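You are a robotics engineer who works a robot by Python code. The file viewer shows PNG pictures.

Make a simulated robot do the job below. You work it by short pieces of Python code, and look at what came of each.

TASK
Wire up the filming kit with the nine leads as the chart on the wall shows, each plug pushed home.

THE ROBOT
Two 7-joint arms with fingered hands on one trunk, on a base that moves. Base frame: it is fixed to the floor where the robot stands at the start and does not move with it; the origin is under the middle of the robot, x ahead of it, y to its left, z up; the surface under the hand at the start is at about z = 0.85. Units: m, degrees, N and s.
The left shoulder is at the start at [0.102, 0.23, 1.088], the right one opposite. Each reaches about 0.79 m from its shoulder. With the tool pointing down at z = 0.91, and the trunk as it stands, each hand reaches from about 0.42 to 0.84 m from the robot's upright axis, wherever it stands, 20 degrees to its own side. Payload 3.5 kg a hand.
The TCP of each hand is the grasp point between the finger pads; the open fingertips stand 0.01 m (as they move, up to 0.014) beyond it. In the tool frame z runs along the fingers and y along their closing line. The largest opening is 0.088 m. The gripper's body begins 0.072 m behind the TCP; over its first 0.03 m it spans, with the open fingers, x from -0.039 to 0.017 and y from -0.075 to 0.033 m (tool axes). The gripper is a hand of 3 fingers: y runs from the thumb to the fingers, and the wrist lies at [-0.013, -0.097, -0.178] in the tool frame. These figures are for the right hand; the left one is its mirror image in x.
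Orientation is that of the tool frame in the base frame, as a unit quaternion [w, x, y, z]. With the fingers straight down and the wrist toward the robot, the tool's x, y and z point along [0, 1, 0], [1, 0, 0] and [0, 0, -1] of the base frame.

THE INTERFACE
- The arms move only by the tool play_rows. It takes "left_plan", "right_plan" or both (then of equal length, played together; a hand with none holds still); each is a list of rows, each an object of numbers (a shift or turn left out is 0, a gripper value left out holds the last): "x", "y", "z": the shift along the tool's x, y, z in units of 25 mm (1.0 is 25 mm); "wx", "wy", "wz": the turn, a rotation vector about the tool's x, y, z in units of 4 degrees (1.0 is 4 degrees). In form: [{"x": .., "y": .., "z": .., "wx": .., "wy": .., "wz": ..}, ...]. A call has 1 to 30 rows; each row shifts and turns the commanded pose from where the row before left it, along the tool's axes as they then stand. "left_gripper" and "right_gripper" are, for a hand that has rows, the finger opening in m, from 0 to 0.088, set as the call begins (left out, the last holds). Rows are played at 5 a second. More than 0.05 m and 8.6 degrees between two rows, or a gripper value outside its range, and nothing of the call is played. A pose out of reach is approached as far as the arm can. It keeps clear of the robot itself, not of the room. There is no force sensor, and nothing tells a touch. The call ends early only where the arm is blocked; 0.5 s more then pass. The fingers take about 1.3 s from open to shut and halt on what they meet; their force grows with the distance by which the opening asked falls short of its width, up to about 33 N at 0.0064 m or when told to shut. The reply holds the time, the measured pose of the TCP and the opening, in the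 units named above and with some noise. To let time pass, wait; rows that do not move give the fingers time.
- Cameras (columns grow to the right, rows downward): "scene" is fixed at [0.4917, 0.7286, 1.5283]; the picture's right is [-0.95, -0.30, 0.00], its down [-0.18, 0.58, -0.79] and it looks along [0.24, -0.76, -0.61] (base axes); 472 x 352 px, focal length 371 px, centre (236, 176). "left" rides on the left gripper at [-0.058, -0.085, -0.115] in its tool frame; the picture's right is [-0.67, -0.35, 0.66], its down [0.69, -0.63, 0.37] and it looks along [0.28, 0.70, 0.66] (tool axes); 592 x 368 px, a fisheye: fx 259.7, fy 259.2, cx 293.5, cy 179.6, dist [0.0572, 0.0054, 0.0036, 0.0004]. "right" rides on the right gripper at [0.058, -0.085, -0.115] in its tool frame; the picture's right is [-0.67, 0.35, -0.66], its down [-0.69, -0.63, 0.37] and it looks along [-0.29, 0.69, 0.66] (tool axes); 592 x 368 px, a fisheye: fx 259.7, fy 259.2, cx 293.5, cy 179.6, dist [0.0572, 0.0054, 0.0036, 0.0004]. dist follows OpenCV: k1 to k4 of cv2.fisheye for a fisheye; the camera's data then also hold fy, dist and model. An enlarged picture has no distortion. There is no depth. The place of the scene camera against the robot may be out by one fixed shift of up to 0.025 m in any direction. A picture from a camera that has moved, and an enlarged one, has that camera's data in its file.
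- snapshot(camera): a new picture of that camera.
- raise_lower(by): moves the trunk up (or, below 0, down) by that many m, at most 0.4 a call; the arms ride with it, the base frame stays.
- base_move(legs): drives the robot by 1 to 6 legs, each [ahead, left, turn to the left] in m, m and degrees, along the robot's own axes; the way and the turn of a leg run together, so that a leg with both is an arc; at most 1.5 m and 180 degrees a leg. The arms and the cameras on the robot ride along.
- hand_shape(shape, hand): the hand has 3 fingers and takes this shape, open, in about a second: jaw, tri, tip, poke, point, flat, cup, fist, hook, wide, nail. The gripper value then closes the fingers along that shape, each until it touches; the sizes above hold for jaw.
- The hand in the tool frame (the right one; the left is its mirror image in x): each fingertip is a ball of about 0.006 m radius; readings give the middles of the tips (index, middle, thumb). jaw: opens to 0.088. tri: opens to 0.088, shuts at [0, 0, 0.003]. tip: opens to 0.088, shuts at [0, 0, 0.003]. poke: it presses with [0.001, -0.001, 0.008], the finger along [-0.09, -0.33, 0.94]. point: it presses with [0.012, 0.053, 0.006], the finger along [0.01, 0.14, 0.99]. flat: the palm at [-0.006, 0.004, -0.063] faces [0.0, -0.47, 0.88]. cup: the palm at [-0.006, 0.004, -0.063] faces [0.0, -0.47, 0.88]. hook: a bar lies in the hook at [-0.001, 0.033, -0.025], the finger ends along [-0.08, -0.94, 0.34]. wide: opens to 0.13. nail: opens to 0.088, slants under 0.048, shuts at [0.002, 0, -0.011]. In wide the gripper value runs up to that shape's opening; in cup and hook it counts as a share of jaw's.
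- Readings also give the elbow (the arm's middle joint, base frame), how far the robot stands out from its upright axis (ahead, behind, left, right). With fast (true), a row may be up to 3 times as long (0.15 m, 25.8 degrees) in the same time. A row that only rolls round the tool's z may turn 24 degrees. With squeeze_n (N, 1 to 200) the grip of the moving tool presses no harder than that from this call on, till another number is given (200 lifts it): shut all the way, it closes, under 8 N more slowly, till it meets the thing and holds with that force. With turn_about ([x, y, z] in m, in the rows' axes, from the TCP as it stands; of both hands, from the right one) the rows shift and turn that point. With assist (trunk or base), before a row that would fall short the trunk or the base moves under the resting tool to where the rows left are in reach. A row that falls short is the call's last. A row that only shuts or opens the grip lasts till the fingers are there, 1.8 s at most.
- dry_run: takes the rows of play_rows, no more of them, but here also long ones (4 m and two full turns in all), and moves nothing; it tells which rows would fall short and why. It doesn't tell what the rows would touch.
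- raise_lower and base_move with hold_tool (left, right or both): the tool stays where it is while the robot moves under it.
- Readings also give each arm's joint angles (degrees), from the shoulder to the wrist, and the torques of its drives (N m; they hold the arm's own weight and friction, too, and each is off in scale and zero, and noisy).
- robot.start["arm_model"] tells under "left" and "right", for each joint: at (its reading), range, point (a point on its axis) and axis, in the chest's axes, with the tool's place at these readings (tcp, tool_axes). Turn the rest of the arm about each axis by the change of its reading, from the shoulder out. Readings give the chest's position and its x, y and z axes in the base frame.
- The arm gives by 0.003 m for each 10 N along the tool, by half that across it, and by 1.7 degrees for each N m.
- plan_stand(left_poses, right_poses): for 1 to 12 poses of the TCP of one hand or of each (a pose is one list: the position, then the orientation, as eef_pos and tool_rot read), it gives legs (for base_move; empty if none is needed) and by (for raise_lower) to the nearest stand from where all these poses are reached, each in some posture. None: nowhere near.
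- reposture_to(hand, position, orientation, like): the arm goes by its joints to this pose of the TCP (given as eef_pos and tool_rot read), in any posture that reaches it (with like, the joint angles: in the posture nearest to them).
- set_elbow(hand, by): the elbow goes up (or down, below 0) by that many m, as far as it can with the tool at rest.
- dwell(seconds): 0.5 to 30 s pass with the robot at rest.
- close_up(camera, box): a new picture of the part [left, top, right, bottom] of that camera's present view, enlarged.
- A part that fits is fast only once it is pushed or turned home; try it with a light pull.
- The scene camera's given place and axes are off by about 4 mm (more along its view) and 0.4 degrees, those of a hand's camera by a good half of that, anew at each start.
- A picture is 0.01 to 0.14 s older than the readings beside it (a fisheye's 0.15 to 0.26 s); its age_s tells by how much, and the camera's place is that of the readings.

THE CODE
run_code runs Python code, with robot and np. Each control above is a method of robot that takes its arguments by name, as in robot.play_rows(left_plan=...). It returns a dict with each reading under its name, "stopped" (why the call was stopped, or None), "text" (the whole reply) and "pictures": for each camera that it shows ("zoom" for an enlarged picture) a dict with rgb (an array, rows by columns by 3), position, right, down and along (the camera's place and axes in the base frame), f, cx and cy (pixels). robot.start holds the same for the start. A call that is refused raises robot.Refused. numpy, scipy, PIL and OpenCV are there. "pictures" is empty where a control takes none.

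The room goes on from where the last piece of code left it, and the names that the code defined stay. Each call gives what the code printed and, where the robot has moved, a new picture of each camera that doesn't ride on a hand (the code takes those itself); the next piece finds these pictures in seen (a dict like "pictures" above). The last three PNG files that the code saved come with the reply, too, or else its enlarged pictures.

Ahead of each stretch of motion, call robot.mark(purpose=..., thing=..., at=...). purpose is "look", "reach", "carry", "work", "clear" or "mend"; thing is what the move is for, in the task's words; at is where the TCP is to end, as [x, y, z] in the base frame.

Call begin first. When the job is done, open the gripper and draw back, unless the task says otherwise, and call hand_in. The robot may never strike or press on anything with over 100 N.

Request:
begin()

```text
The code runs in /workdir/runs/start0.
clock: 0.0
left_eef_pos: [0.5017, -0.0081, 1.2086]
left_tool_rot: [-0.001, 0.707, 0.708, 0.001]
left_width: 0.0877
left_shape: jaw
left_fingertips: [[-0.0049, 0.0488, 0.002], [0.009, 0.049, 0.0028], [-0.0002, -0.0497, 0.0009]]
left_joint angles: [140.2, 42.7, -71.4, 82.8, 133.6, -121.8, 113.2]
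left_joint torques: [8.48, 3.95, 4.19, -3.41, -0.59, 0.05, -0.02]
left_elbow: [0.3336, 0.2642, 1.2828]
right_eef_pos: [0.355, -0.3338, 1.1935]
right_tool_rot: [-0.001, 0.708, 0.707, 0.0]
right_width: 0.0876
right_shape: jaw
right_fingertips: [[0.0046, 0.0491, 0.0024], [-0.0084, 0.0499, 0.0034], [-0.0005, -0.0503, 0.0006]]
right_joint angles: [61.4, 146.7, -14.1, 115.4, 160.8, -83.9, 45.8]
right_joint torques: [1.01, 4.15, 2.92, -4.06, -0.05, 0.27, 0.02]
right_elbow: [-0.0006, -0.4307, 1.2722]
trunk travel left (down, up): [-0.15, 0.305]
robot x, y, heading: [-0.0004, -0.0045, 0.0]
stands out: [0.565, 0.234, 0.327, 0.506]
chest position: [0.0454, -0.0014, 1.0673]
chest axes: [[0.9696, 0.0003, -0.2446], [0.0, 1.0, 0.0011], [0.2446, -0.0011, 0.9696]]
at 0 s; pictures: scene
```

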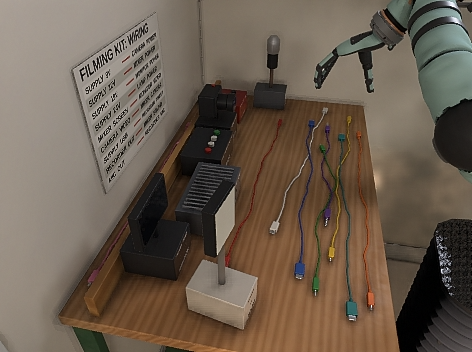

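```python
import numpy as np, cv2
from PIL import Image
print(robot.start.keys())
for k,v in robot.start.items():
    if k not in('pictures',): print(k, v)
p=robot.start['pictures']['scene']
print({k:(v if k!='rgb' else v.shape) for k,v in p.items()})
r=robot.close_up(camera='scene',box=[60,5,200,195])
print(r['text'])
z=r['pictures']['zoom']; print({k:(v if k!='rgb' else v.shape) for k,v in z.items()})
Image.fromarray(z['rgb']).save('chart.png')
```

```text
dict_keys(['stopped', 'text', 'clock', 'left_eef_pos', 'left_tool_rot', 'left_width', 'left_shape', 'left_fingertips', 'left_joint angles', 'left_joint torques', 'left_elbow', 'right_eef_pos', 'right_tool_rot', 'right_width', 'right_shape', 'right_fingertips', 'right_joint angles', 'right_joint torques', 'right_elbow', 'trunk travel left (down, up)', 'robot x, y, heading', 'stands out', 'chest position', 'chest axes', 'pictures', 'arm_model'])
stopped None
text clock: 0.0
left_eef_pos: [0.5017, -0.0081, 1.2086]
left_tool_rot: [-0.001, 0.707, 0.708, 0.001]
left_width: 0.0877
left_shape: jaw
left_fingertips: [[-0.0049, 0.0488, 0.002], [0.009, 0.049, 0.0028], [-0.0002, -0.0497, 0.0009]]
left_joint angles: [140.2, 42.7, -71.4, 82.8, 133.6, -121.8, 113.2]
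left_joint torques: [8.48, 3.95, 4.19, -3.41, -0.59, 0.05, -0.02]
left_elbow: [0.3336, 0.2642, 1.2828]
right_eef_pos: [0.355, -0.3338, 1.1935]
right_tool_rot: [-0.001, 0.708, 0.707, 0.0]
right_width: 0.0876
right_shape: jaw
right_fingertips: [[0.0046, 0.0491, 0.0024], [-0.0084, 0.0499, 0.0034], [-0.0005, -0.0503, 0.0006]]
right_joint angles: [61.4, 146.7, -14.1, 115.4, 160.8, -83.9, 45.8]
right_joint torques: [1.01, 4.15, 2.92, -4.06, -0.05, 0.27, 0.02]
right_elbow: [-0.0006, -0.4307, 1.2722]
trunk travel left (down, up): [-0.15, 0.305]
robot x, y, heading: [-0.0004, -0.0045, 0.0]
stands out: [0.565, 0.234, 0.327, 0.506]
chest position: [0.0454, -0.0014, 1.0673]
chest axes: [[0.9696, 0.0003, -0.2446], [0.0, 1.0, 0.0011], [0.2446, -0.0011, 0.9696]]
clock 0.0
left_eef_pos [0.5017, -0.0081, 1.2086]
left_tool_rot [-0.001, 0.707, 0.708, 0.001]
left_width 0.0877
left_shape jaw
left_fingertips [[-0.0049, 0.0488, 0.002], [0.009, 0.049, 0.0028], [-0.0002, -0.0497, 0.0009]]
left_joint angles [140.2, 42.7, -71.4, 82.8, 133.6, -121.8, 113.2]
left_joint torques [8.48, 3.95, 4.19, -3.41, -0.59, 0.05, -0.02]
left_elbow [0.3336, 0.2642, 1.2828]
right_eef_pos [0.355, -0.3338, 1.1935]
right_tool_rot [-0.001, 0.708, 0.707, 0.0]
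right_width 0.0876
right_shape jaw
right_fingertips [[0.0046, 0.0491, 0.0024], [-0.0084, 0.0499, 0.0034], [-0.0005, -0.0503, 0.0006]]
right_joint angles [61.4, 146.7, -14.1, 115.4, 160.8, -83.9, 45.8]
right_joint torques [1.01, 4.15, 2.92, -4.06, -0.05, 0.27, 0.02]
right_elbow [-0.0006, -0.4307, 1.2722]
trunk travel left (down, up) [-0.15, 0.305]
robot x, y, heading [-0.0004, -0.0045, 0.0]
stands out [0.565, 0.234, 0.327, 0.506]
chest position [0.0454, -0.0014, 1.0673]
chest axes [[0.9696, 0.0003, -0.2446], [0.0, 1.0, 0.0011], [0.2446, -0.0011, 0.9696]]
arm_model {'left': {'at': [140.25, 42.73, -71.39, 82.77, 133.64, -121.83, 113.16], 'range': [[-66.0, 170.0], [-23.0, 147.0], [-147.0, 147.0], [2.0, 144.0], [-164.0, 164.0], [-164.0, 164.0], [-172.0, 172.0]], 'point': [[0.0368, 0.1742, 0.0004], [0.0494, 0.2312, 0.0341], [0.1013, 0.25, 0.1056], [0.2229, 0.2657, 0.2795], [0.2473, 0.1896, 0.3325], [0.2643, 0.0076, 0.3988], [0.3072, 0.0076, 0.3643]], 'axis': [[0.0006, -0.9557, -0.2945], [-0.7706, -0.1881, 0.6089], [-0.5748, -0.2076, -0.7915], [0.8182, -0.1281, -0.5605], [-0.0872, 0.936, -0.3411], [-0.8887, 0.3392, -0.3085], [-0.78, 0.0002, 0.6258]], 'slides': [False, False, False, False, False, False, False], 'tcp': [0.402, -0.0052, 0.2503], 'tool_axes': [[-0.001, 1.0, -0.0016], [0.9692, 0.0014, 0.2463], [0.2463, -0.0013, -0.9692]]}, 'right': {'at': [61.41, 146.73, -14.09, 115.45, 160.8, -83.88, 45.77], 'range': [[-66.0, 170.0], [-23.0, 147.0], [-147.0, 147.0], [2.0, 144.0], [-164.0, 164.0], [-164.0, 164.0], [-172.0, 172.0]], 'point': [[0.0367, -0.1718, 0.0008], [0.0541, -0.2361, 0.0109], [0.0034, -0.2945, 0.0577], [-0.0966, -0.4284, 0.1892], [-0.0297, -0.4125, 0.2561], [0.1272, -0.3449, 0.3489], [0.1701, -0.3449, 0.3145]], 'axis': [[-0.0011, -0.955, 0.2966], [-0.4761, -0.2603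, -0.84], [-0.5607, -0.646, 0.518], [-0.5411, 0.7594, 0.3613], [0.8069, 0.3477, 0.4775], [0.7786, -0.6037, 0.1714], [0.7798, -0.0006, -0.626]], 'slides': [False, False, False, False, False, False, False], 'tcp': [0.2648, -0.3324, 0.2003], 'tool_axes': [[-0.0002, 1.0, -0.0012], [0.9693, 0.0005, 0.246], [0.246, -0.0011, -0.9693]]}}
{'position': array([0.4917, 0.7286, 1.5283]), 'right': array([-0.9527, -0.304 ,  0.    ]), 'down': array([-0.1844,  0.578 , -0.7949]), 'along': array([ 0.2416, -0.7573, -0.6067]), 'f': 371.3, 'cx': 236.0, 'cy': 176.0, 'age_s': 0.092, 'rgb': (352, 472, 3)}
1.85 times; it has an f, cx and cy of its own
{'position': array([0.4917, 0.7286, 1.5283]), 'right': array([-0.9527, -0.304 ,  0.    ]), 'down': array([-0.1844,  0.578 , -0.7949]), 'along': array([ 0.2416, -0.7573, -0.6067]), 'f': 687.8, 'cx': 432.4, 'cy': 316.8, 'age_s': 0.092, 'rgb': (352, 472, 3)}
at 0 s; pictures: chart.png
```

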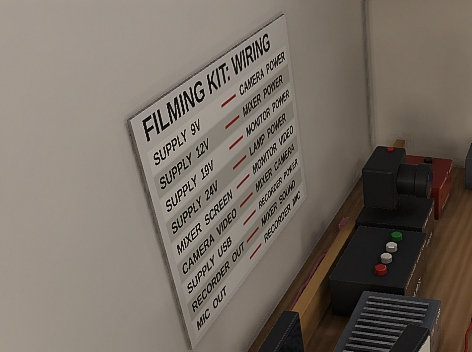

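```python
def save(p,name,s=1):
    im=Image.fromarray(p['rgb'] if isinstance(p,dict) else p)
    if s!=1: im=im.resize((int(im.width*s),int(im.height*s)),Image.LANCZOS)
    im.save(name)
def zoom(cam,box):
    return robot.close_up(camera=cam,box=list(box))['pictures']['zoom']
def snap(cam):
    r=robot.snapshot(camera=cam); return r['pictures'][cam]
a=zoom('scene',[70,40,170,120]); b=zoom('scene',[75,100,175,195])
save(np.hstack([a['rgb'],b['rgb']]),'chart.png',1.5)
L=snap('left');R=snap('right')
print({k:(v if k!='rgb' else v.shape) for k,v in L.items()})
save(L,'L.png',2);save(R,'R.png',2)
```

```text
{'position': array([ 0.4152, -0.0657,  1.3254]), 'right': array([-0.3474, -0.6696, -0.6564]), 'down': array([-0.6323,  0.6842, -0.3634]), 'along': array([ 0.6925,  0.2888, -0.6612]), 'f': 259.7, 'cx': 293.5, 'cy': 179.6, 'fy': 259.2, 'dist': array([0.0572, 0.0054, 0.0036, 0.0004]), 'model': 'fisheye', 'age_s': 0.189, 'rgb': (368, 592, 3)}
at 0 s; pictures: chart.png, L.png, R.png
```

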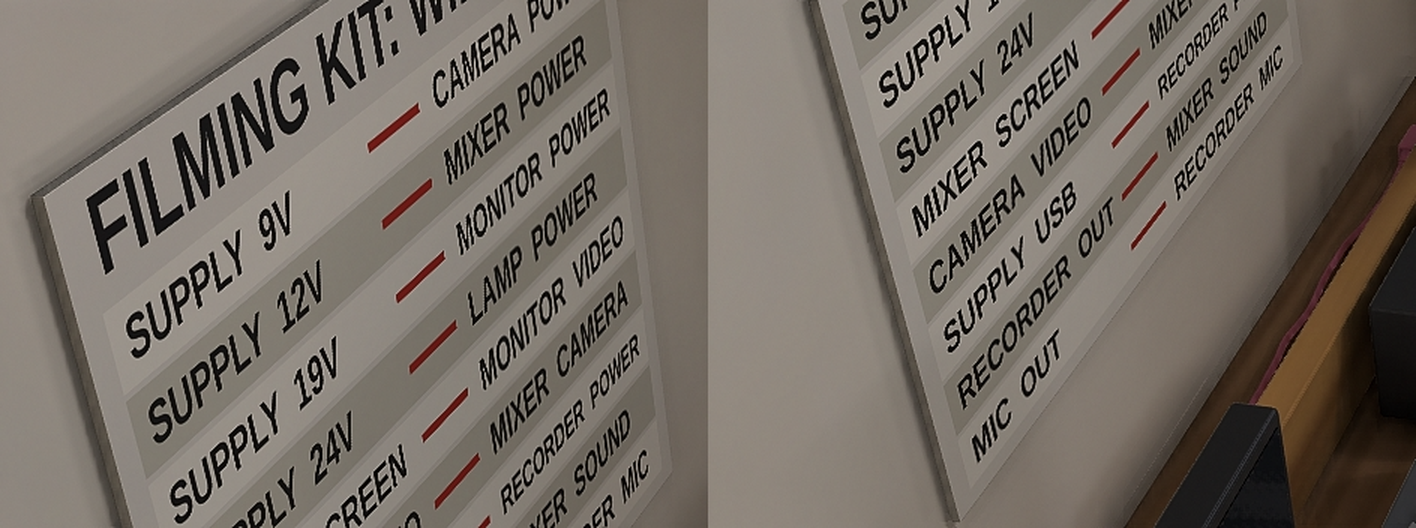

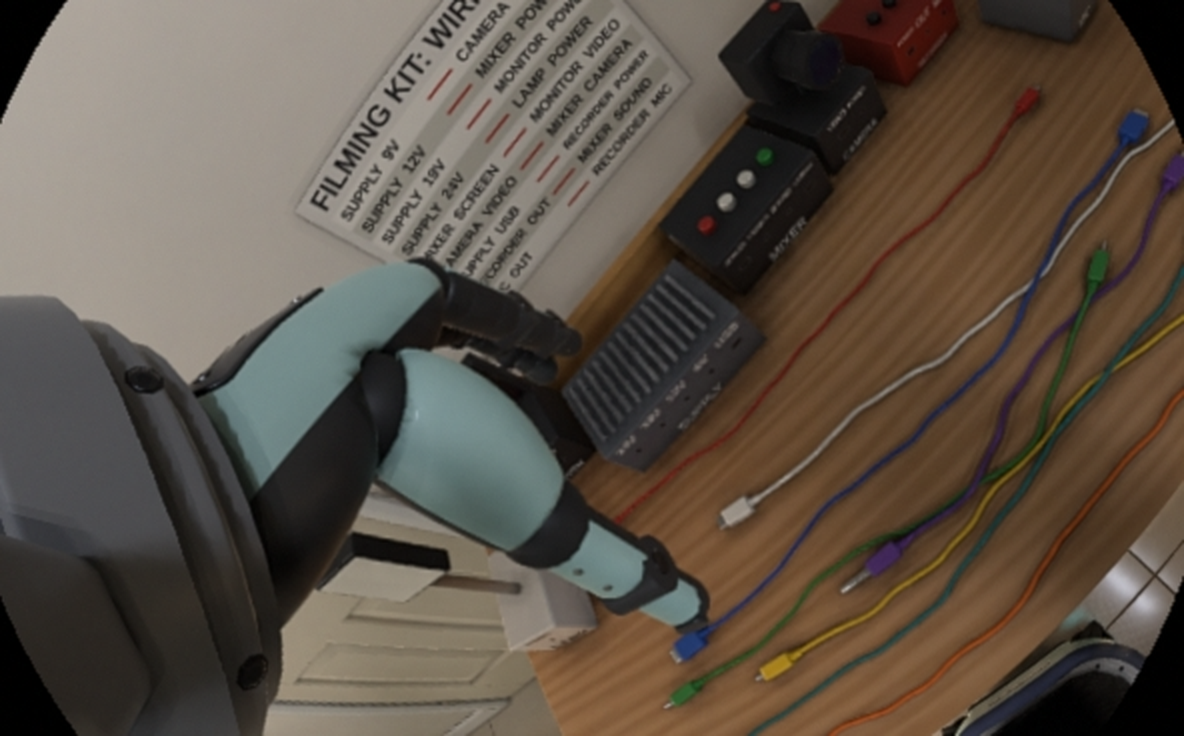

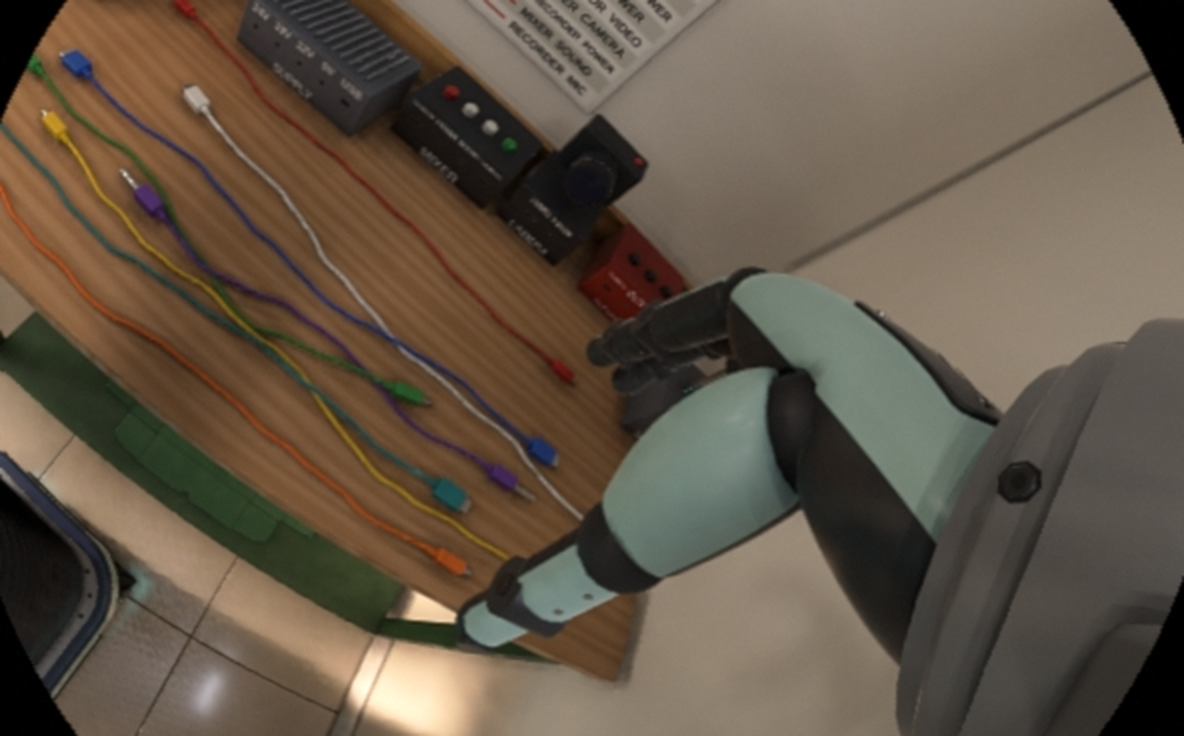

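```python
def grid(ps,n=2):
    ims=[p['rgb'] if isinstance(p,dict) else p for p in ps]
    h=max(i.shape[0] for i in ims); w=max(i.shape[1] for i in ims)
    ims=[np.pad(i,((0,h-i.shape[0]),(0,w-i.shape[1]),(0,0))) for i in ims]
    while len(ims)%n: ims.append(np.zeros_like(ims[0]))
    return np.vstack([np.hstack(ims[i:i+n]) for i in range(0,len(ims),n)])
S0=snap('scene')
save(S0,'S.png',3)
Z=[zoom('scene',b) for b in ([60,230,160,320],[110,150,210,240],[150,90,250,180],[180,20,310,120])]
save(grid(Z),'a.png',1.5)
Z2=[zoom('scene',b) for b in ([265,95,345,155],[305,95,385,160],[260,205,345,285],[295,255,385,330])]
save(grid(Z2),'b.png',1.5)
```

```text
at 0 s; pictures: S.png, a.png, b.png
```

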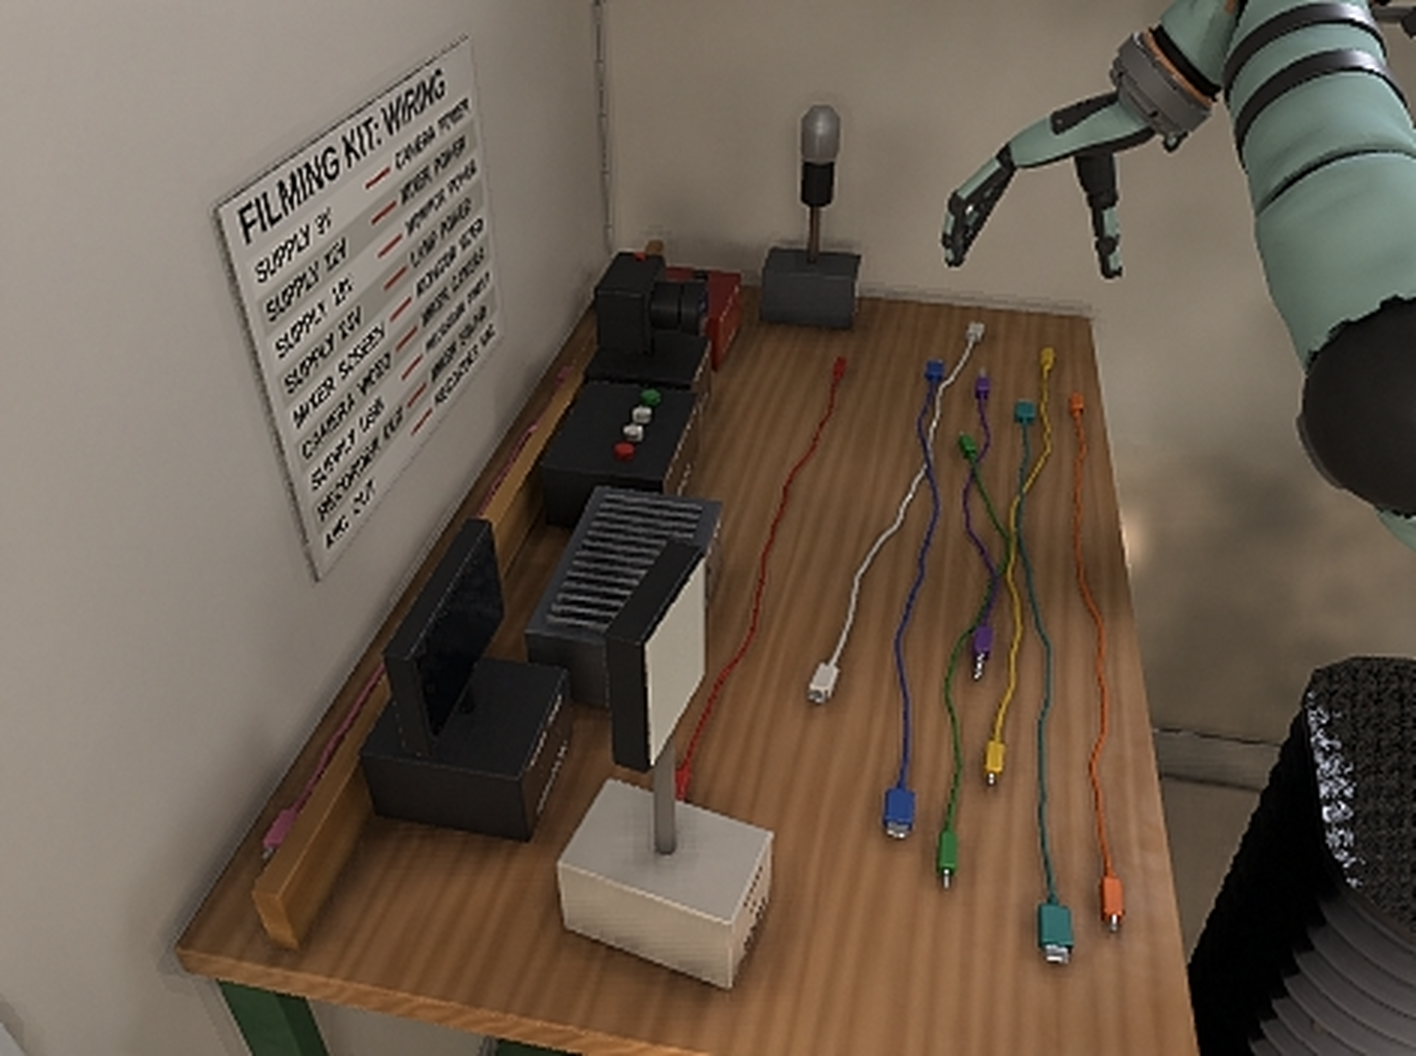

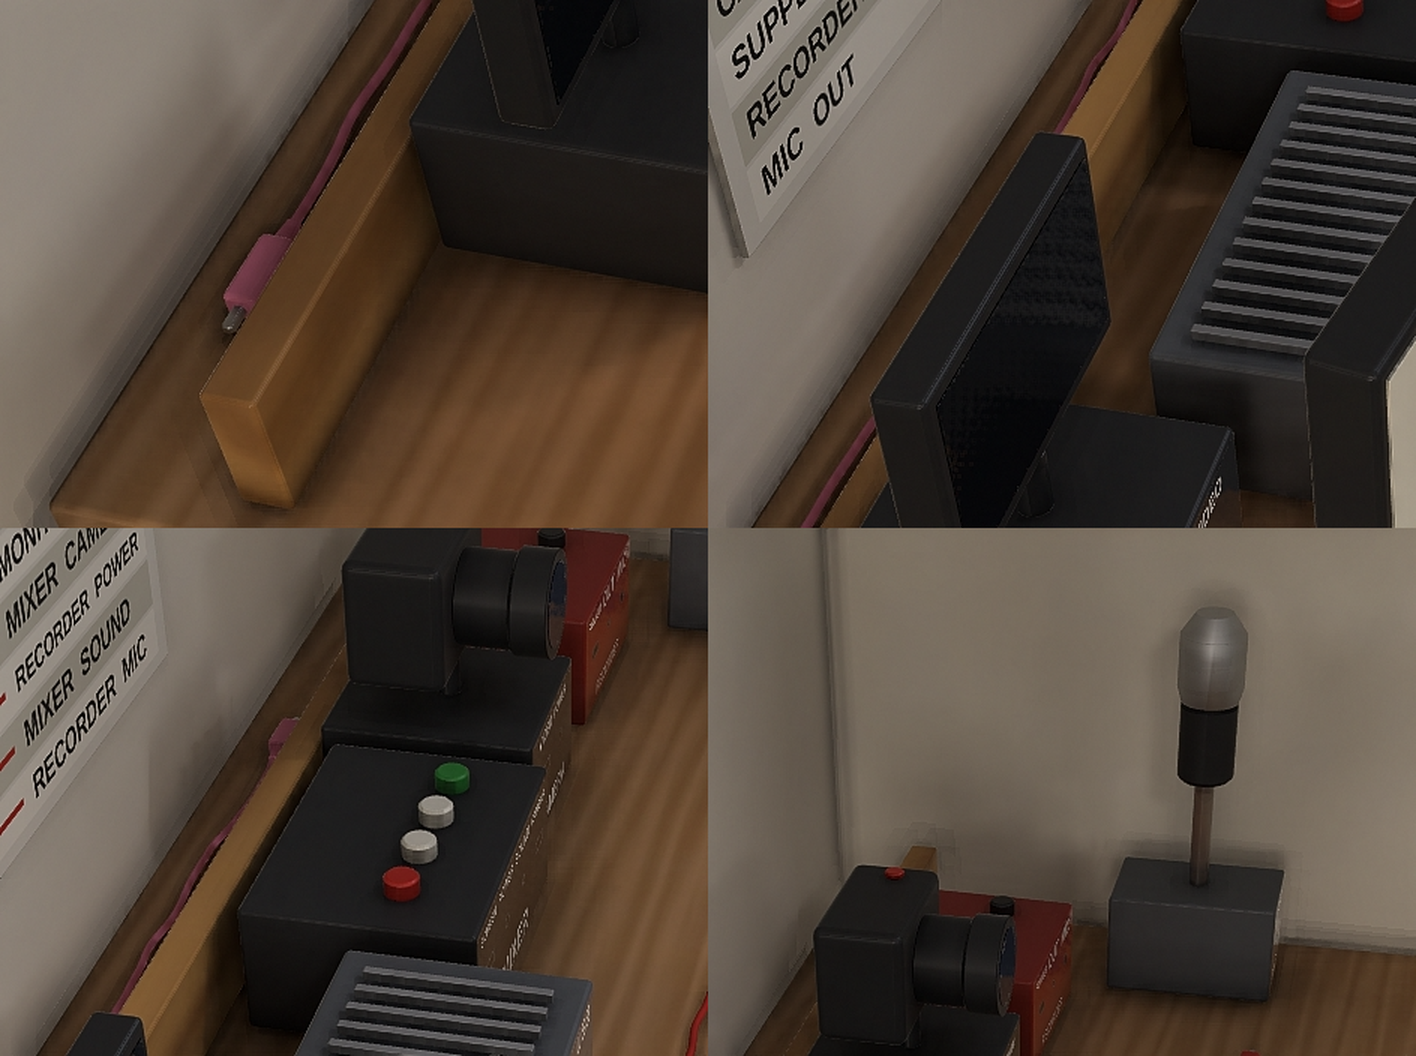

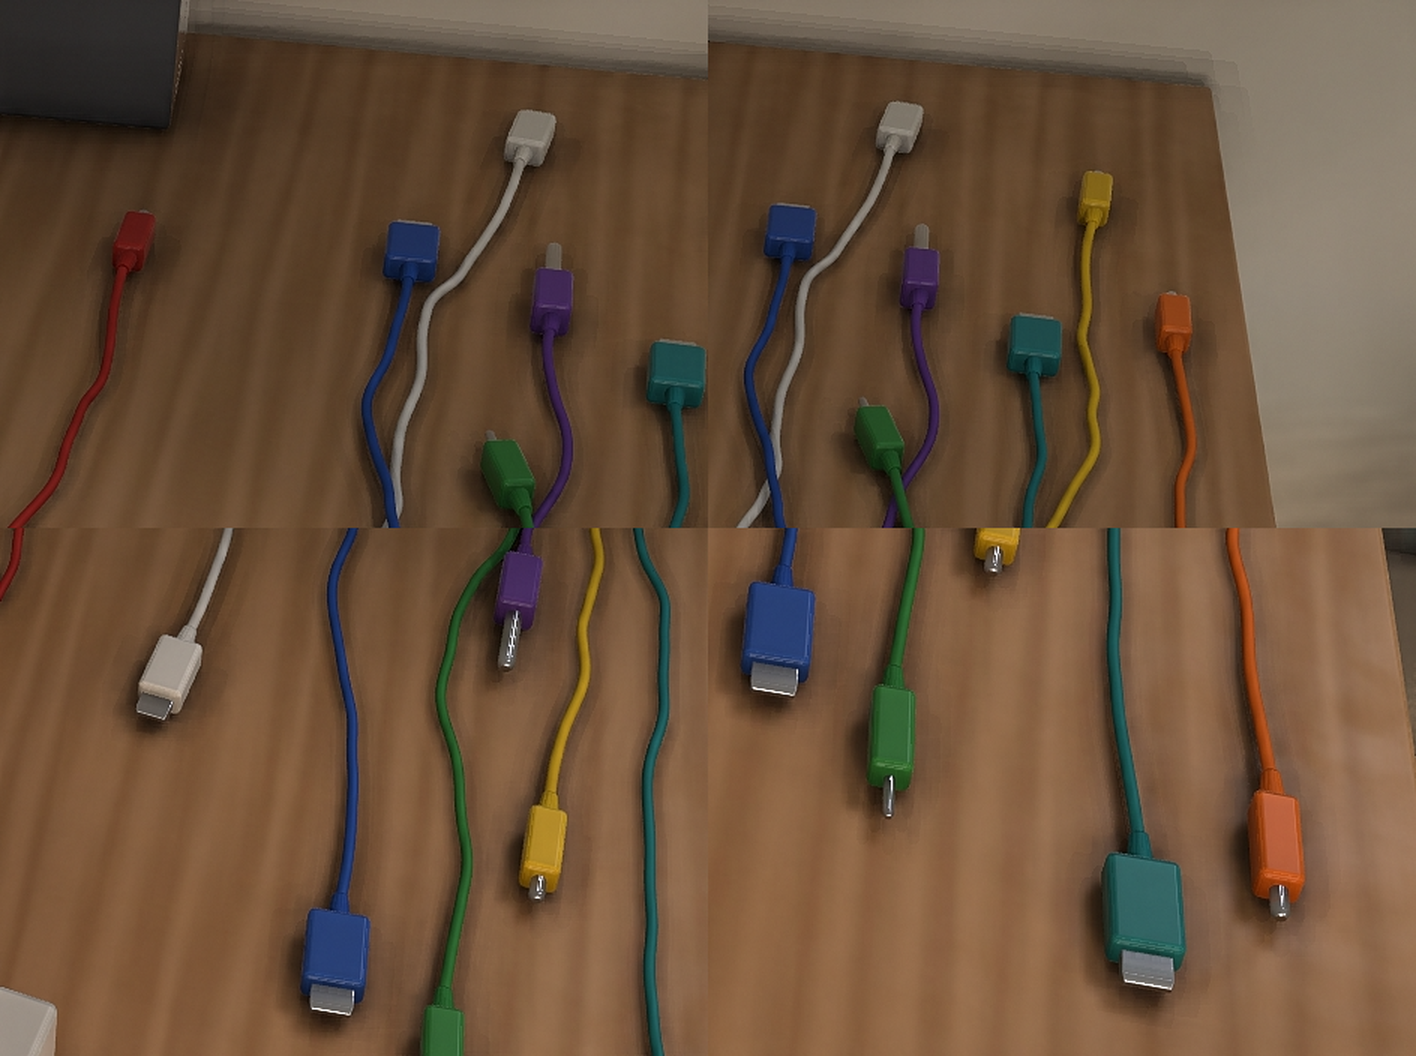

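```python
ZL=[zoom('left',b) for b in ([290,140,400,240],[345,60,445,150],[400,0,500,80],[235,255,325,335])]
save(grid(ZL),'a.png',1.2)
ZR=[zoom('right',b) for b in ([110,0,215,70],[190,30,290,110],[240,70,340,170],[280,110,370,230])]
save(grid(ZR),'b.png',1.2)
print({k:(v if k!='rgb' else v.shape) for k,v in ZL[0].items()})
```

```text
{'position': array([ 0.4152, -0.0657,  1.3254]), 'right': array([-0.3474, -0.6696, -0.6564]), 'down': array([-0.6323,  0.6842, -0.3634]), 'along': array([ 0.6925,  0.2888, -0.6612]), 'f': 1314.6, 'cx': 17.6, 'cy': 238.6, 'age_s': 0.189, 'rgb': (592, 592, 3)}
at 0 s; pictures: a.png, b.png
```

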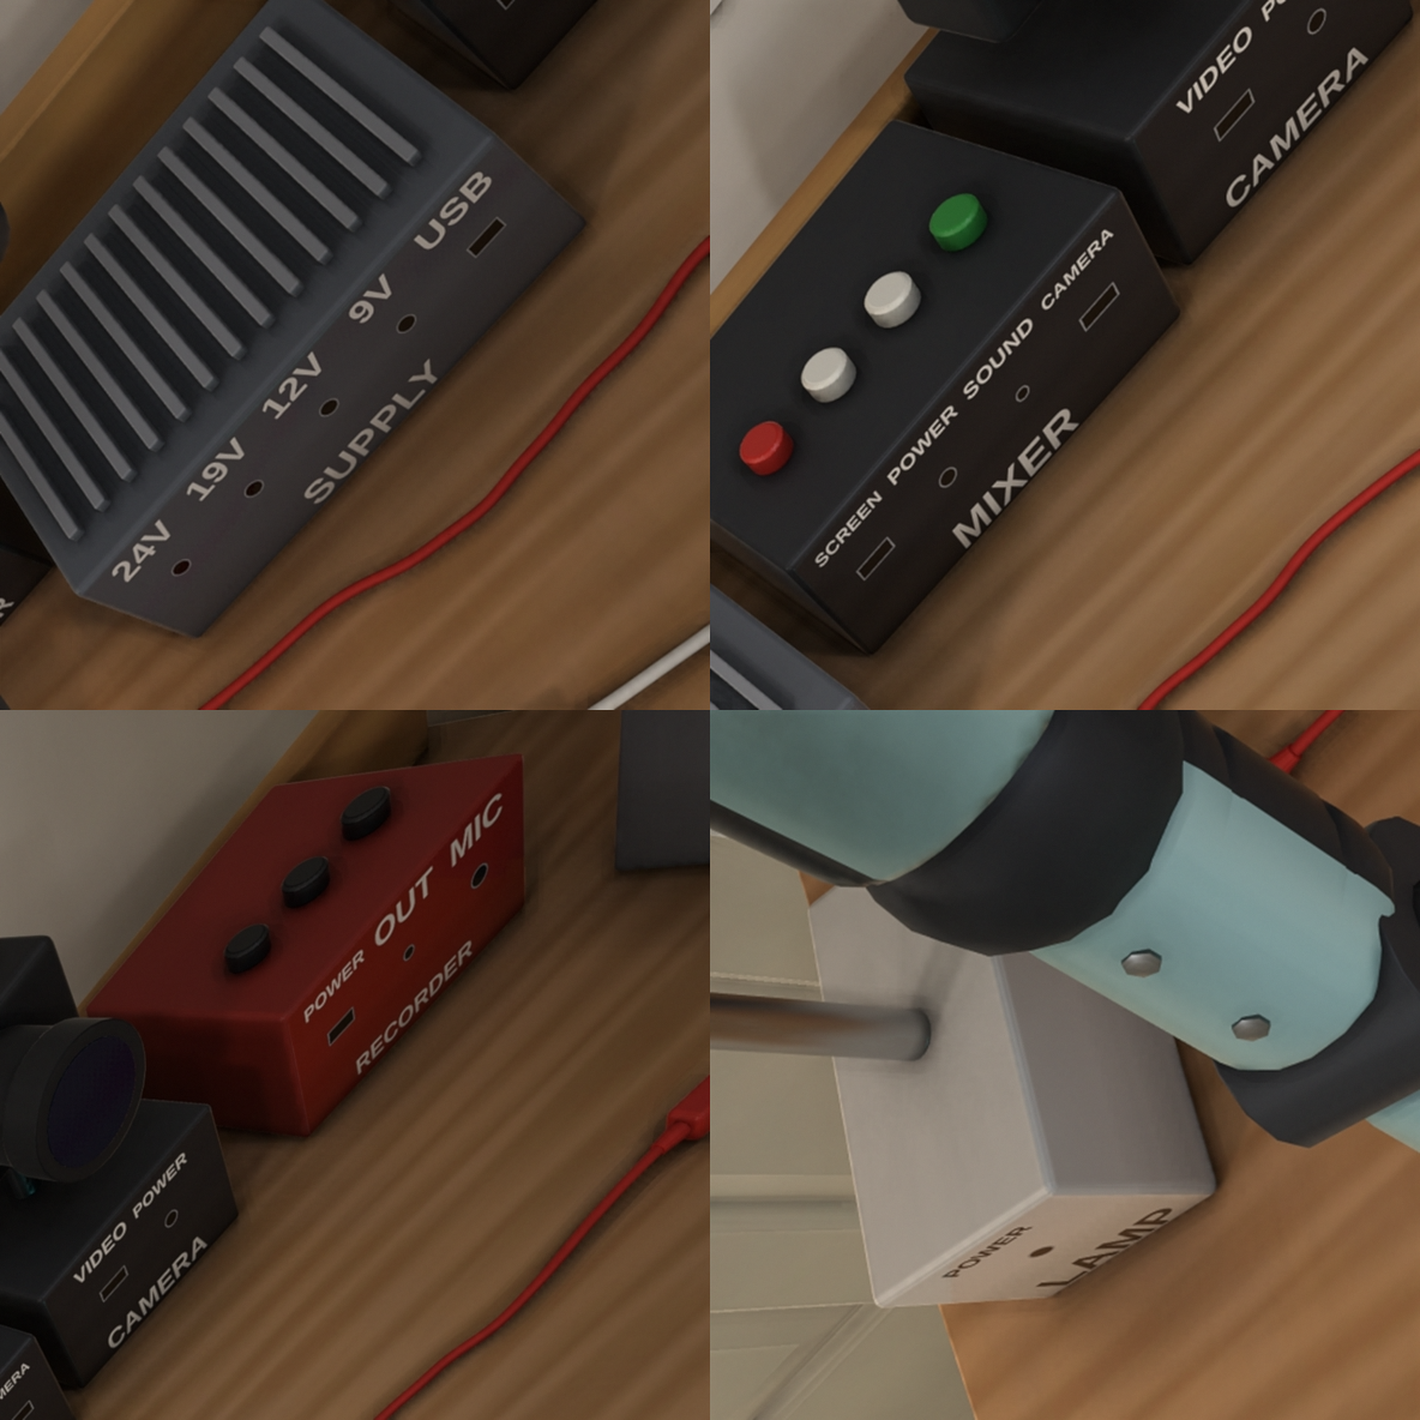

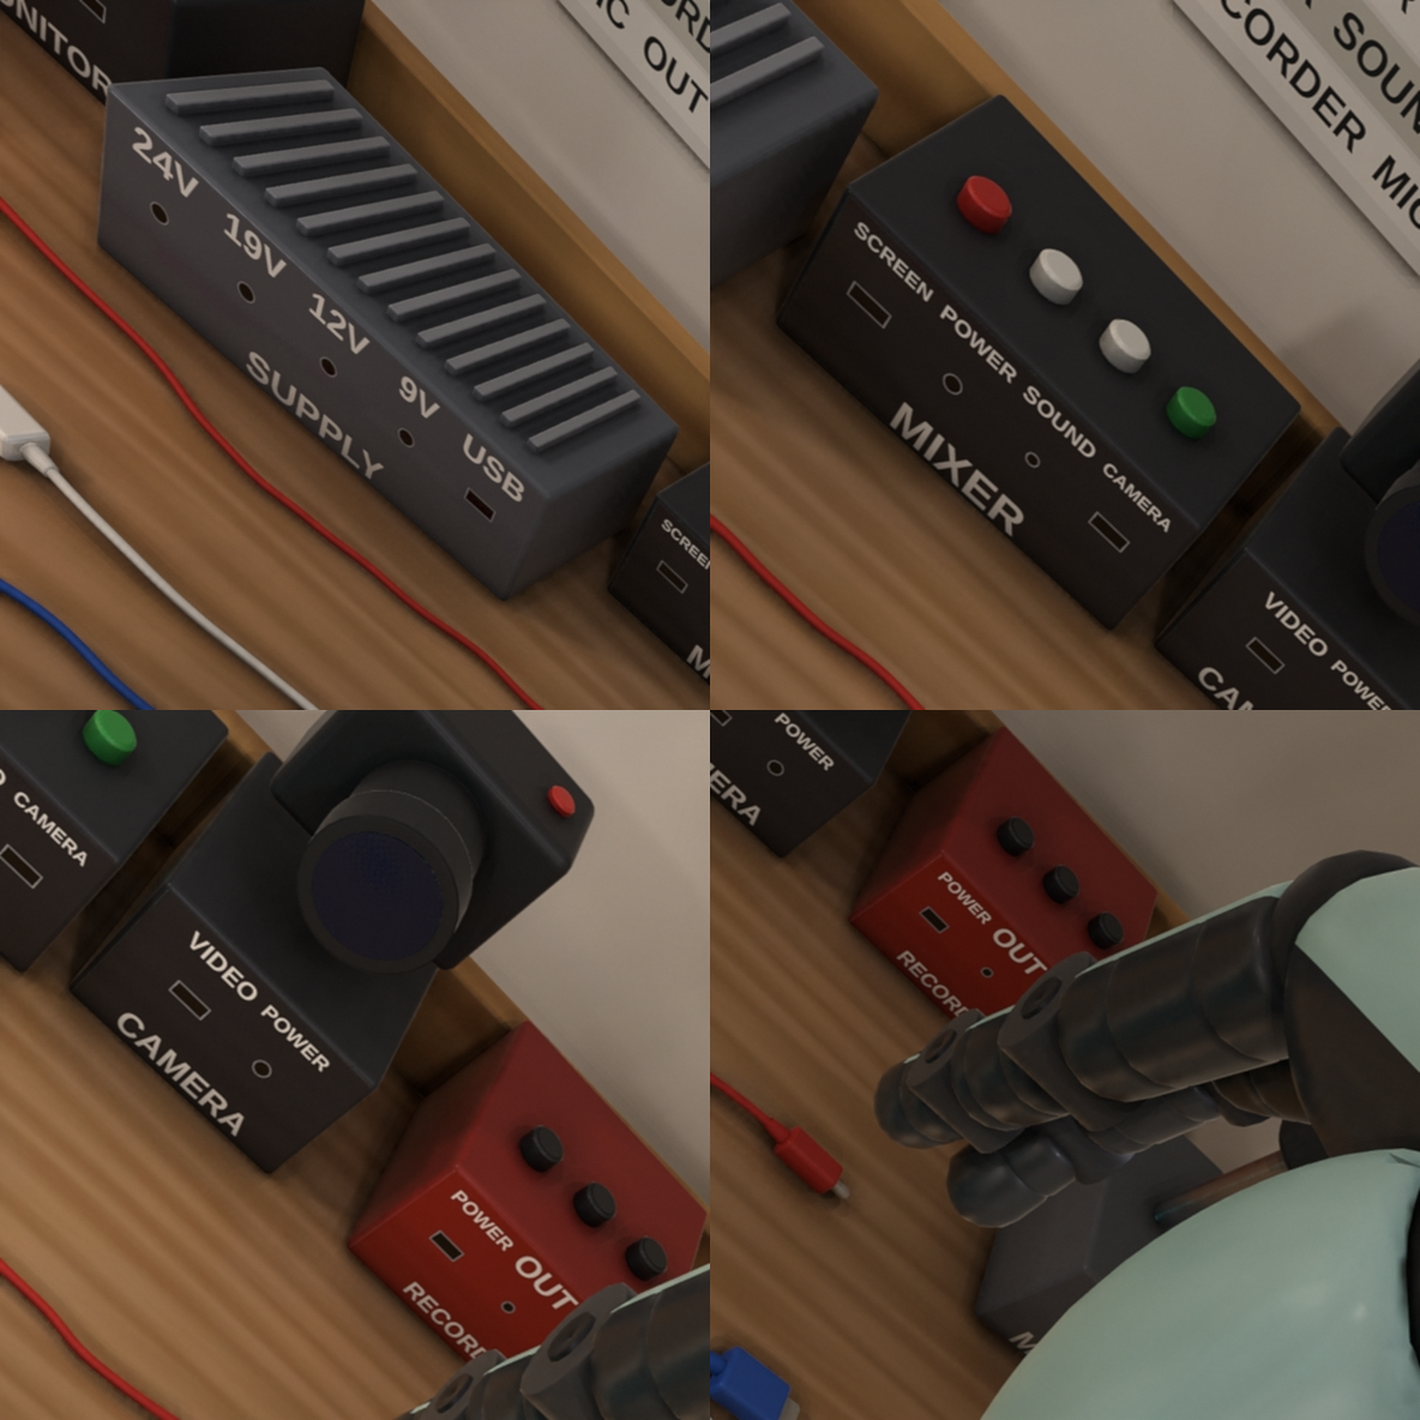

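```python
from scipy.spatial.transform import Rotation as Rot
np.set_printoptions(precision=4,suppress=True,linewidth=160)
def camR(p):
    M=np.array([p['right'],p['down'],p['along']]).T
    U,_,Vt=np.linalg.svd(M); return U@Vt
def ray(p,u,v):
    if p.get('model')=='fisheye':
        K=np.array([[p['f'],0,p['cx']],[0,p['fy'],p['cy']],[0,0,1.]])
        x,y=cv2.fisheye.undistortPoints(np.array([[[u,v]]],float),K,np.array(p['dist']))[0,0]
    else:
        x=(u-p['cx'])/p['f']; y=(v-p['cy'])/p.get('fy',p['f'])
    d=camR(p)@np.array([x,y,1.]); return np.array(p['position']),d/np.linalg.norm(d)
def proj(p,X):
    X=np.atleast_2d(X); c=(X-p['position'])@camR(p)
    if p.get('model')=='fisheye':
        r=np.hypot(c[:,0],c[:,1]); th=np.arctan2(r,c[:,2]); k=p['dist']
        td=th*(1+k[0]*th**2+k[1]*th**4+k[2]*th**6+k[3]*th**8); s=td/np.maximum(r,1e-12)
        o=np.c_[p['cx']+p['f']*c[:,0]*s,p['cy']+p['fy']*c[:,1]*s]
    else: o=np.c_[p['cx']+p['f']*c[:,0]/c[:,2],p['cy']+p.get('fy',p['f'])*c[:,1]/c[:,2]]
    return o if len(o)>1 else o[0]
def tri(rays):
    A=np.zeros((3,3));b=np.zeros(3)
    for o,d in rays:
        M=np.eye(3)-np.outer(d,d);A+=M;b+=M@o
    X=np.linalg.solve(A,b)
    return X,[round(float(np.linalg.norm(np.cross(X-o,d)))*1000,2) for o,d in rays]
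def onz(r,z):
    o,d=r; return o+d*(z-o[2])/d[2]
def gr(Zs,u,v,s=1.2,n=2):
    h,w=Zs[0]['rgb'].shape[:2]
    u=(u+.5)/s-.5;v=(v+.5)/s-.5
    i=int(u//w)+n*int(v//h); return ray(Zs[i],u%w,v%h)
pts={'24V':((181,567),(160,213)),'19V':((254,488),(246,292)),'12V':((329,407),(328,367)),'9V':((406,323),(405,437)),'USB':((486,237),(479,504)),
'mxSCREEN':((875,558),(868,304)),'mxPOWER':((947,477),(952,384)),'mxSOUND':((1022,393),(1032,459)),'mxCAMERA':((1099,307),(1109,532)),
'camVIDEO':((1234,114),(189,1000)),'camPOWER':((171,1218),(261,1068)),'recPOWER':((341,1026),(446,1246)),'recOUT':((409,952),(508,1306)),
'supBR':((585,225),(503,598)),'supBL':((198,637),(99,247)),'supTL':((76,594),(108,86)),'supTR':((497,140),(549,497)),'mixBR':((1180,316),(1113,629)),'mixTR':((1116,188),(1197,524)),'mixTRback':((893,121),(1299,408))}
SK={}
for k,(a,b) in pts.items():
    X,e=tri([gr(ZL,*a),gr(ZR,*b)]); SK[k]=X; print(k,X,e)
print('lamp',onz(gr(ZL,1042,1251),0.88),'recMIC',onz(gr(ZL,479,875),0.88))
```

```text
24V [0.7255 0.1308 0.8723] [1.26, 1.26]
19V [0.7286 0.0908 0.8734] [1.45, 1.45]
12V [0.7321 0.0512 0.8741] [1.44, 1.44]
9V [0.7351 0.0116 0.8755] [1.59, 1.59]
USB [ 0.7385 -0.0277  0.8764] [1.43, 1.43]
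mxSCREEN [ 0.8088 -0.0944  0.8771] [1.7, 1.7]
mxPOWER [ 0.8133 -0.1334  0.8767] [1.53, 1.53]
mxSOUND [ 0.8163 -0.1724  0.8779] [1.35, 1.35]
mxCAMERA [ 0.8205 -0.2114  0.8777] [1.08, 1.08]
camVIDEO [ 0.8412 -0.2894  0.8781] [1.03, 1.03]
camPOWER [ 0.8445 -0.328   0.8792] [0.94, 0.94]
recPOWER [ 0.8563 -0.4361  0.8785] [0.52, 0.52]
recOUT [ 0.8585 -0.4744  0.8795] [0.18, 0.18]
supBR [ 0.7424 -0.0527  0.8377] [0.77, 0.77]
supBL [0.7273 0.1583 0.8273] [1.3, 1.3]
supTL [0.7263 0.1588 0.9018] [1.51, 1.51]
supTR [ 0.7398 -0.0537  0.91  ] [0.6, 0.6]
mixBR [ 0.8262 -0.2368  0.8373] [0.19, 0.19]
mixTR [ 0.8207 -0.2347  0.9139] [1.92, 1.92]
mixTRback [ 0.9439 -0.2236  0.9091] [1.6, 1.6]
lamp [0.601  0.3326 0.88  ] recMIC [ 0.8613 -0.513   0.88  ]
at 0 s; pictures: none, as the robot has not moved
```

```python
def zat(cam,X,half,ref=None):
    p=ref if ref is not None else snap(cam)
    u,v=proj(p,np.array(X)); H,W=p['rgb'].shape[:2]
    hx=half; hy=half*(H/W if cam=='scene' else 1)
    b=[max(0,u-hx),max(0,v-hy),min(W,u+hx),min(H,v+hy)]
    return zoom(cam,[float(x) for x in b])
ZT=0.835
sp={'redR':(839,368),'redL':(682,780),'whiteR':(975,331),'whiteL':(824,680),'blueR':(934,370),'blueL':(899,806),'purpleR':(982,386),'purpleL':(982,640),'greenR':(967,446),'greenL':(947,850),'yellowR':(1047,357),'yellowL':(994,758),'tealR':(1024,411),'tealL':(1055,922),'orangeR':(1077,403),'orangeL':(1113,896),'pinkL':(281,828),'pinkR':(565,374)}
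P0={}
for k,(u,v) in sp.items():
    P0[k]=onz(ray(S0,(u+.5)/3-.5,(v+.5)/3-.5),ZT+0.008); print(k,P0[k])
for k,(u,v) in {'tableBL':(178,948),'tableFR':(1090,316),'tableF':(1195,1050),'tableLedge':(700,1052),'railLfront':(297,948),'railLback':(275,943),'micFL':(852,328),'micBL':(762,320),'lampFL':(729,988),'lampBL':(566,924),'monFL':(527,840),'monBL':(375,815)}.items():
    print(k,onz(ray(S0,(u+.5)/3-.5,(v+.5)/3-.5),ZT))
ks=['whiteL','blueL','greenL','yellowL','purpleL','greenR']
ZA=[zat('left',P0[k],24,L) for k in ks]
save(grid(ZA,3),'a.png',0.8)
ks=['whiteL','blueL','yellowL','purpleL','greenR','redR','blueR','purpleR','tealR']
ZB=[zat('right',P0[k],24,R) for k in ks]
save(grid(ZB,3),'b.png',0.8)
print(ZA[0]['f'],ZA[0]['rgb'].shape)
```

```text
redR [ 0.7106 -0.4925  0.843 ]
redL [0.6863 0.1882 0.843 ]
whiteR [ 0.5608 -0.6447  0.843 ]
whiteL [0.6051 0.0473 0.843 ]
blueR [ 0.5966 -0.5235  0.843 ]
blueL [0.52   0.1617 0.843 ]
purpleR [ 0.5349 -0.5017  0.843 ]
purpleL [ 0.4815 -0.0449  0.843 ]
greenR [ 0.5351 -0.3614  0.843 ]
greenL [0.4793 0.191  0.843 ]
yellowR [ 0.4648 -0.6007  0.843 ]
yellowL [0.4561 0.0913 0.843 ]
tealR [ 0.4809 -0.4577  0.843 ]
tealL [0.3995 0.2282 0.843 ]
orangeR [ 0.4224 -0.4955  0.843 ]
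orangeL [0.3618 0.1944 0.843 ]
pinkL [0.9581 0.323  0.843 ]
pinkR [ 1.0311 -0.3743  0.843 ]
tableBL [0.9712 0.4263 0.835 ]
tableFR [ 0.417  -0.7531  0.835 ]
tableF [0.3073 0.2896 0.835 ]
tableLedge [0.6068 0.3866 0.835 ]
railLfront [0.8933 0.4014 0.835 ]
railLback [0.91   0.4027 0.835 ]
micFL [ 0.7201 -0.6192  0.835 ]
micBL [ 0.8416 -0.6051  0.835 ]
lampFL [0.6019 0.3393 0.835 ]
lampBL [0.7246 0.3281 0.835 ]
monFL [0.781  0.2716 0.835 ]
monBL [0.9021 0.2859 0.835 ]
2208.4 (592, 592, 3)
at 0 s; pictures: a.png, b.png
```

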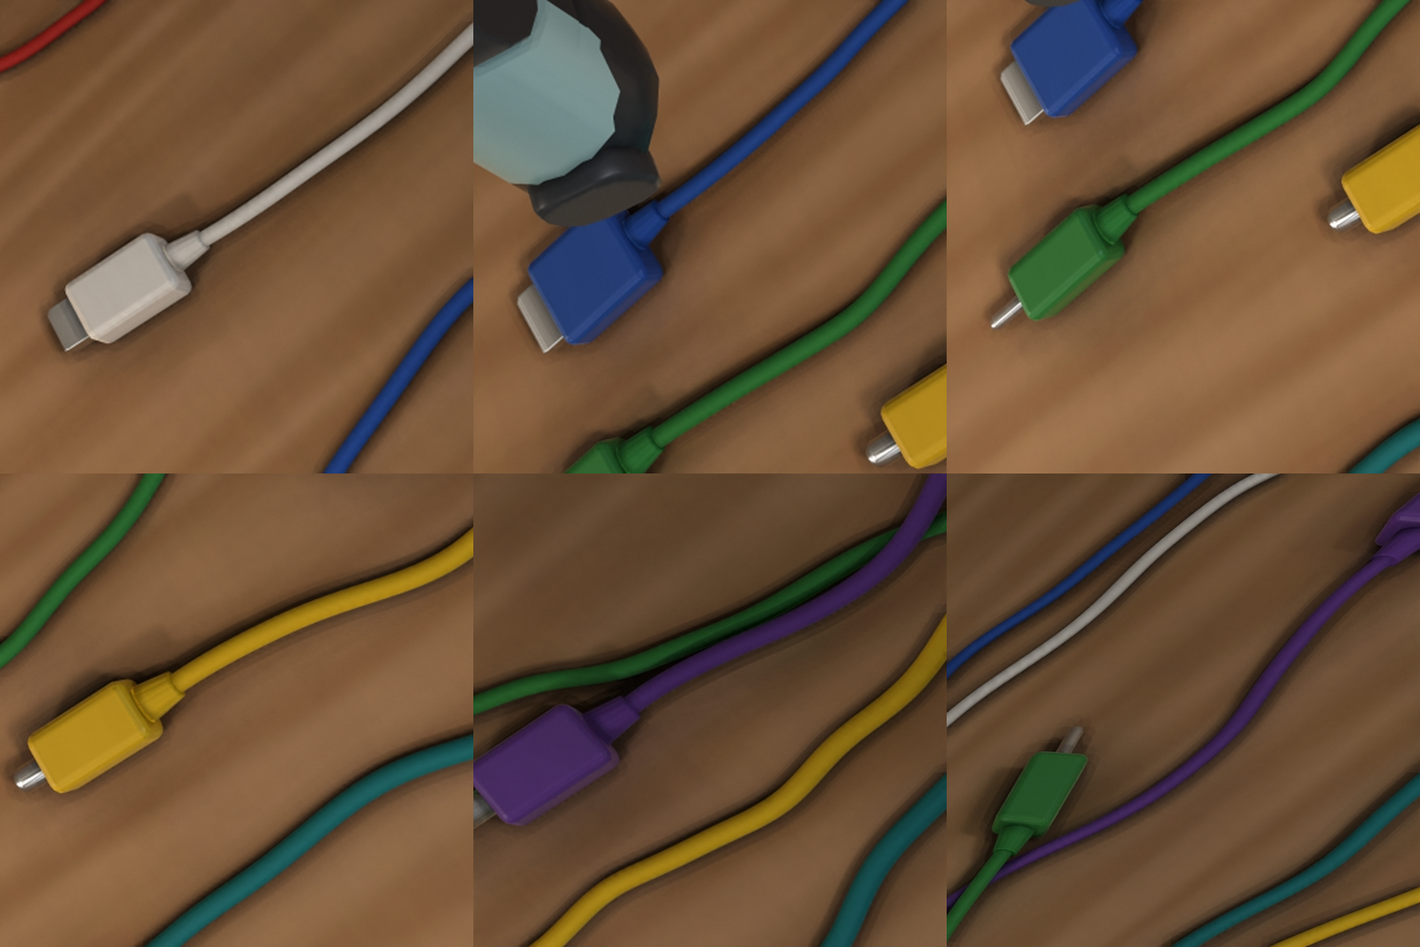

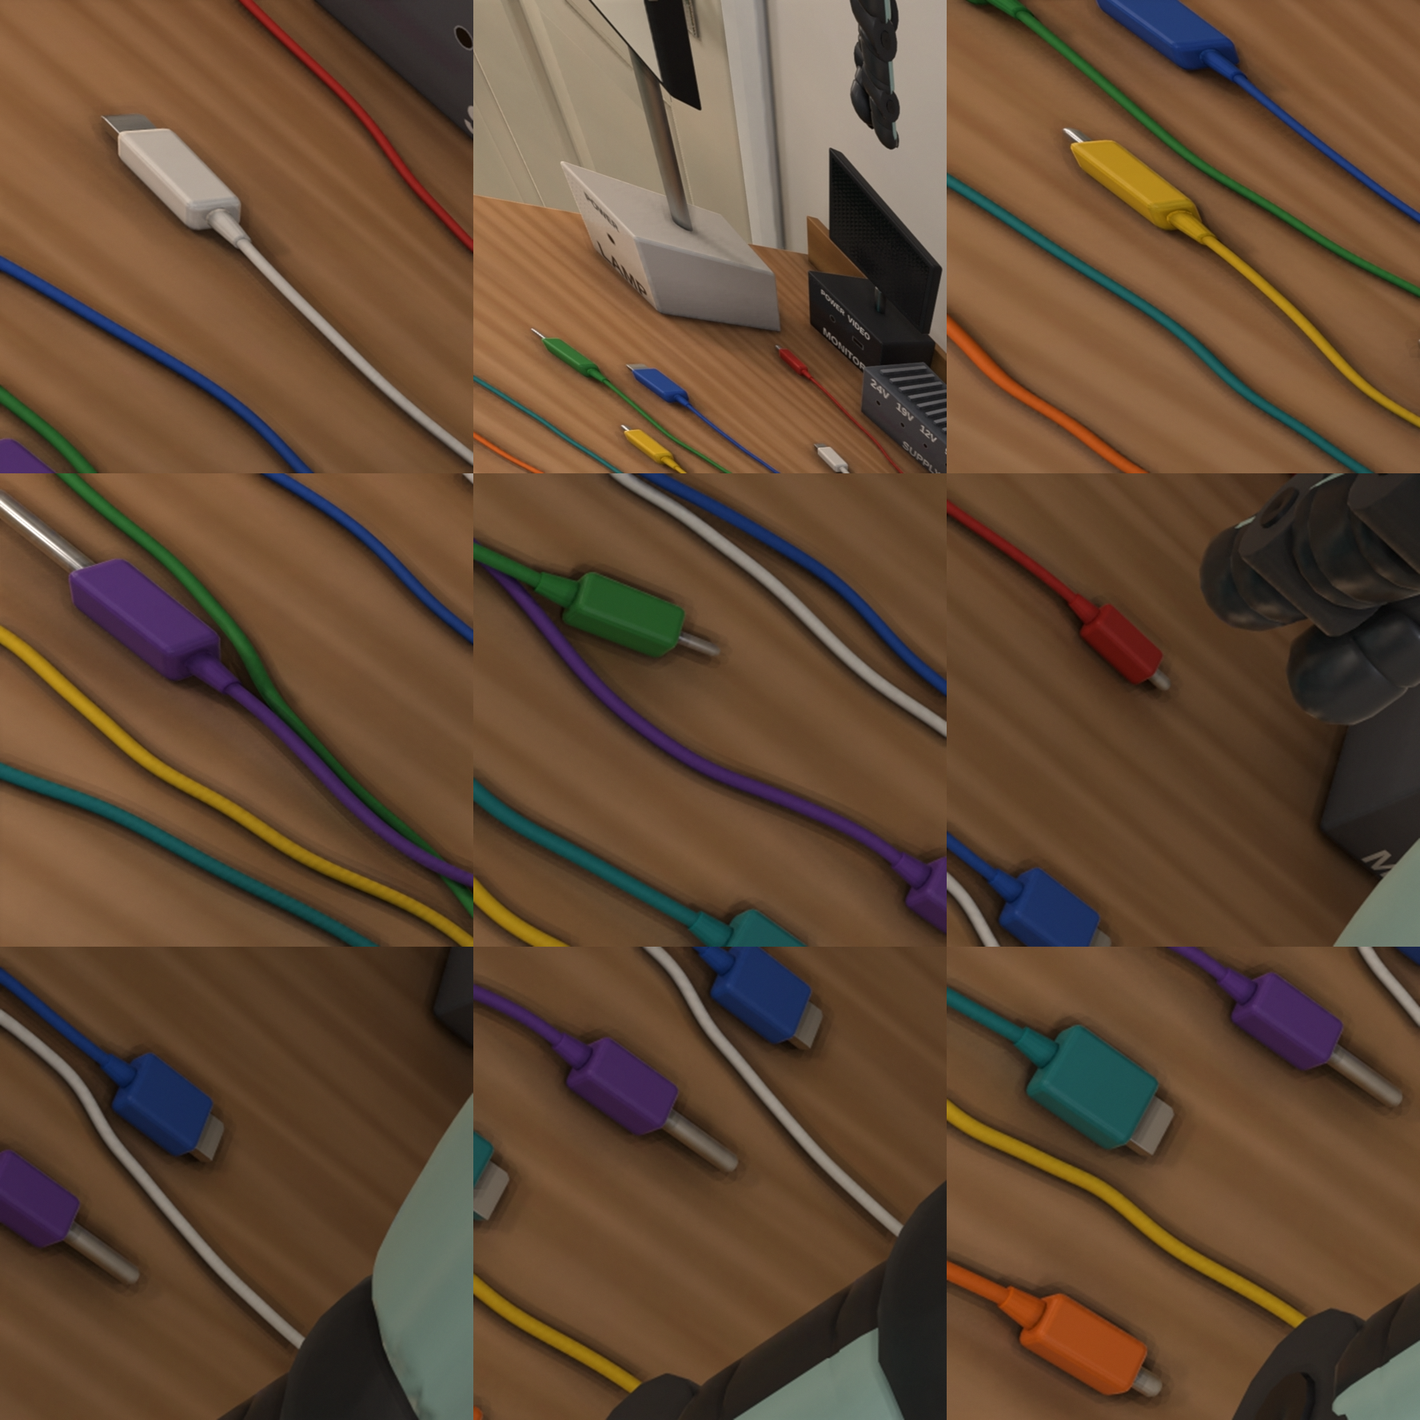

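```python
a=zoom('scene',[300,0,420,100]); b=zoom('scene',[305,35,385,100])
c=zoom('right',[0,0,300,150]); d=zoom('left',[400,100,592,368])
e=zoom('right',[0,100,200,368]); f=zoom('scene',[370,180,472,352])
save(grid([a,b,f],3),'a.png',1)
save(grid([c,d,e],2),'b.png',1.2)
```

```text
at 0 s; pictures: a.png, b.png
```

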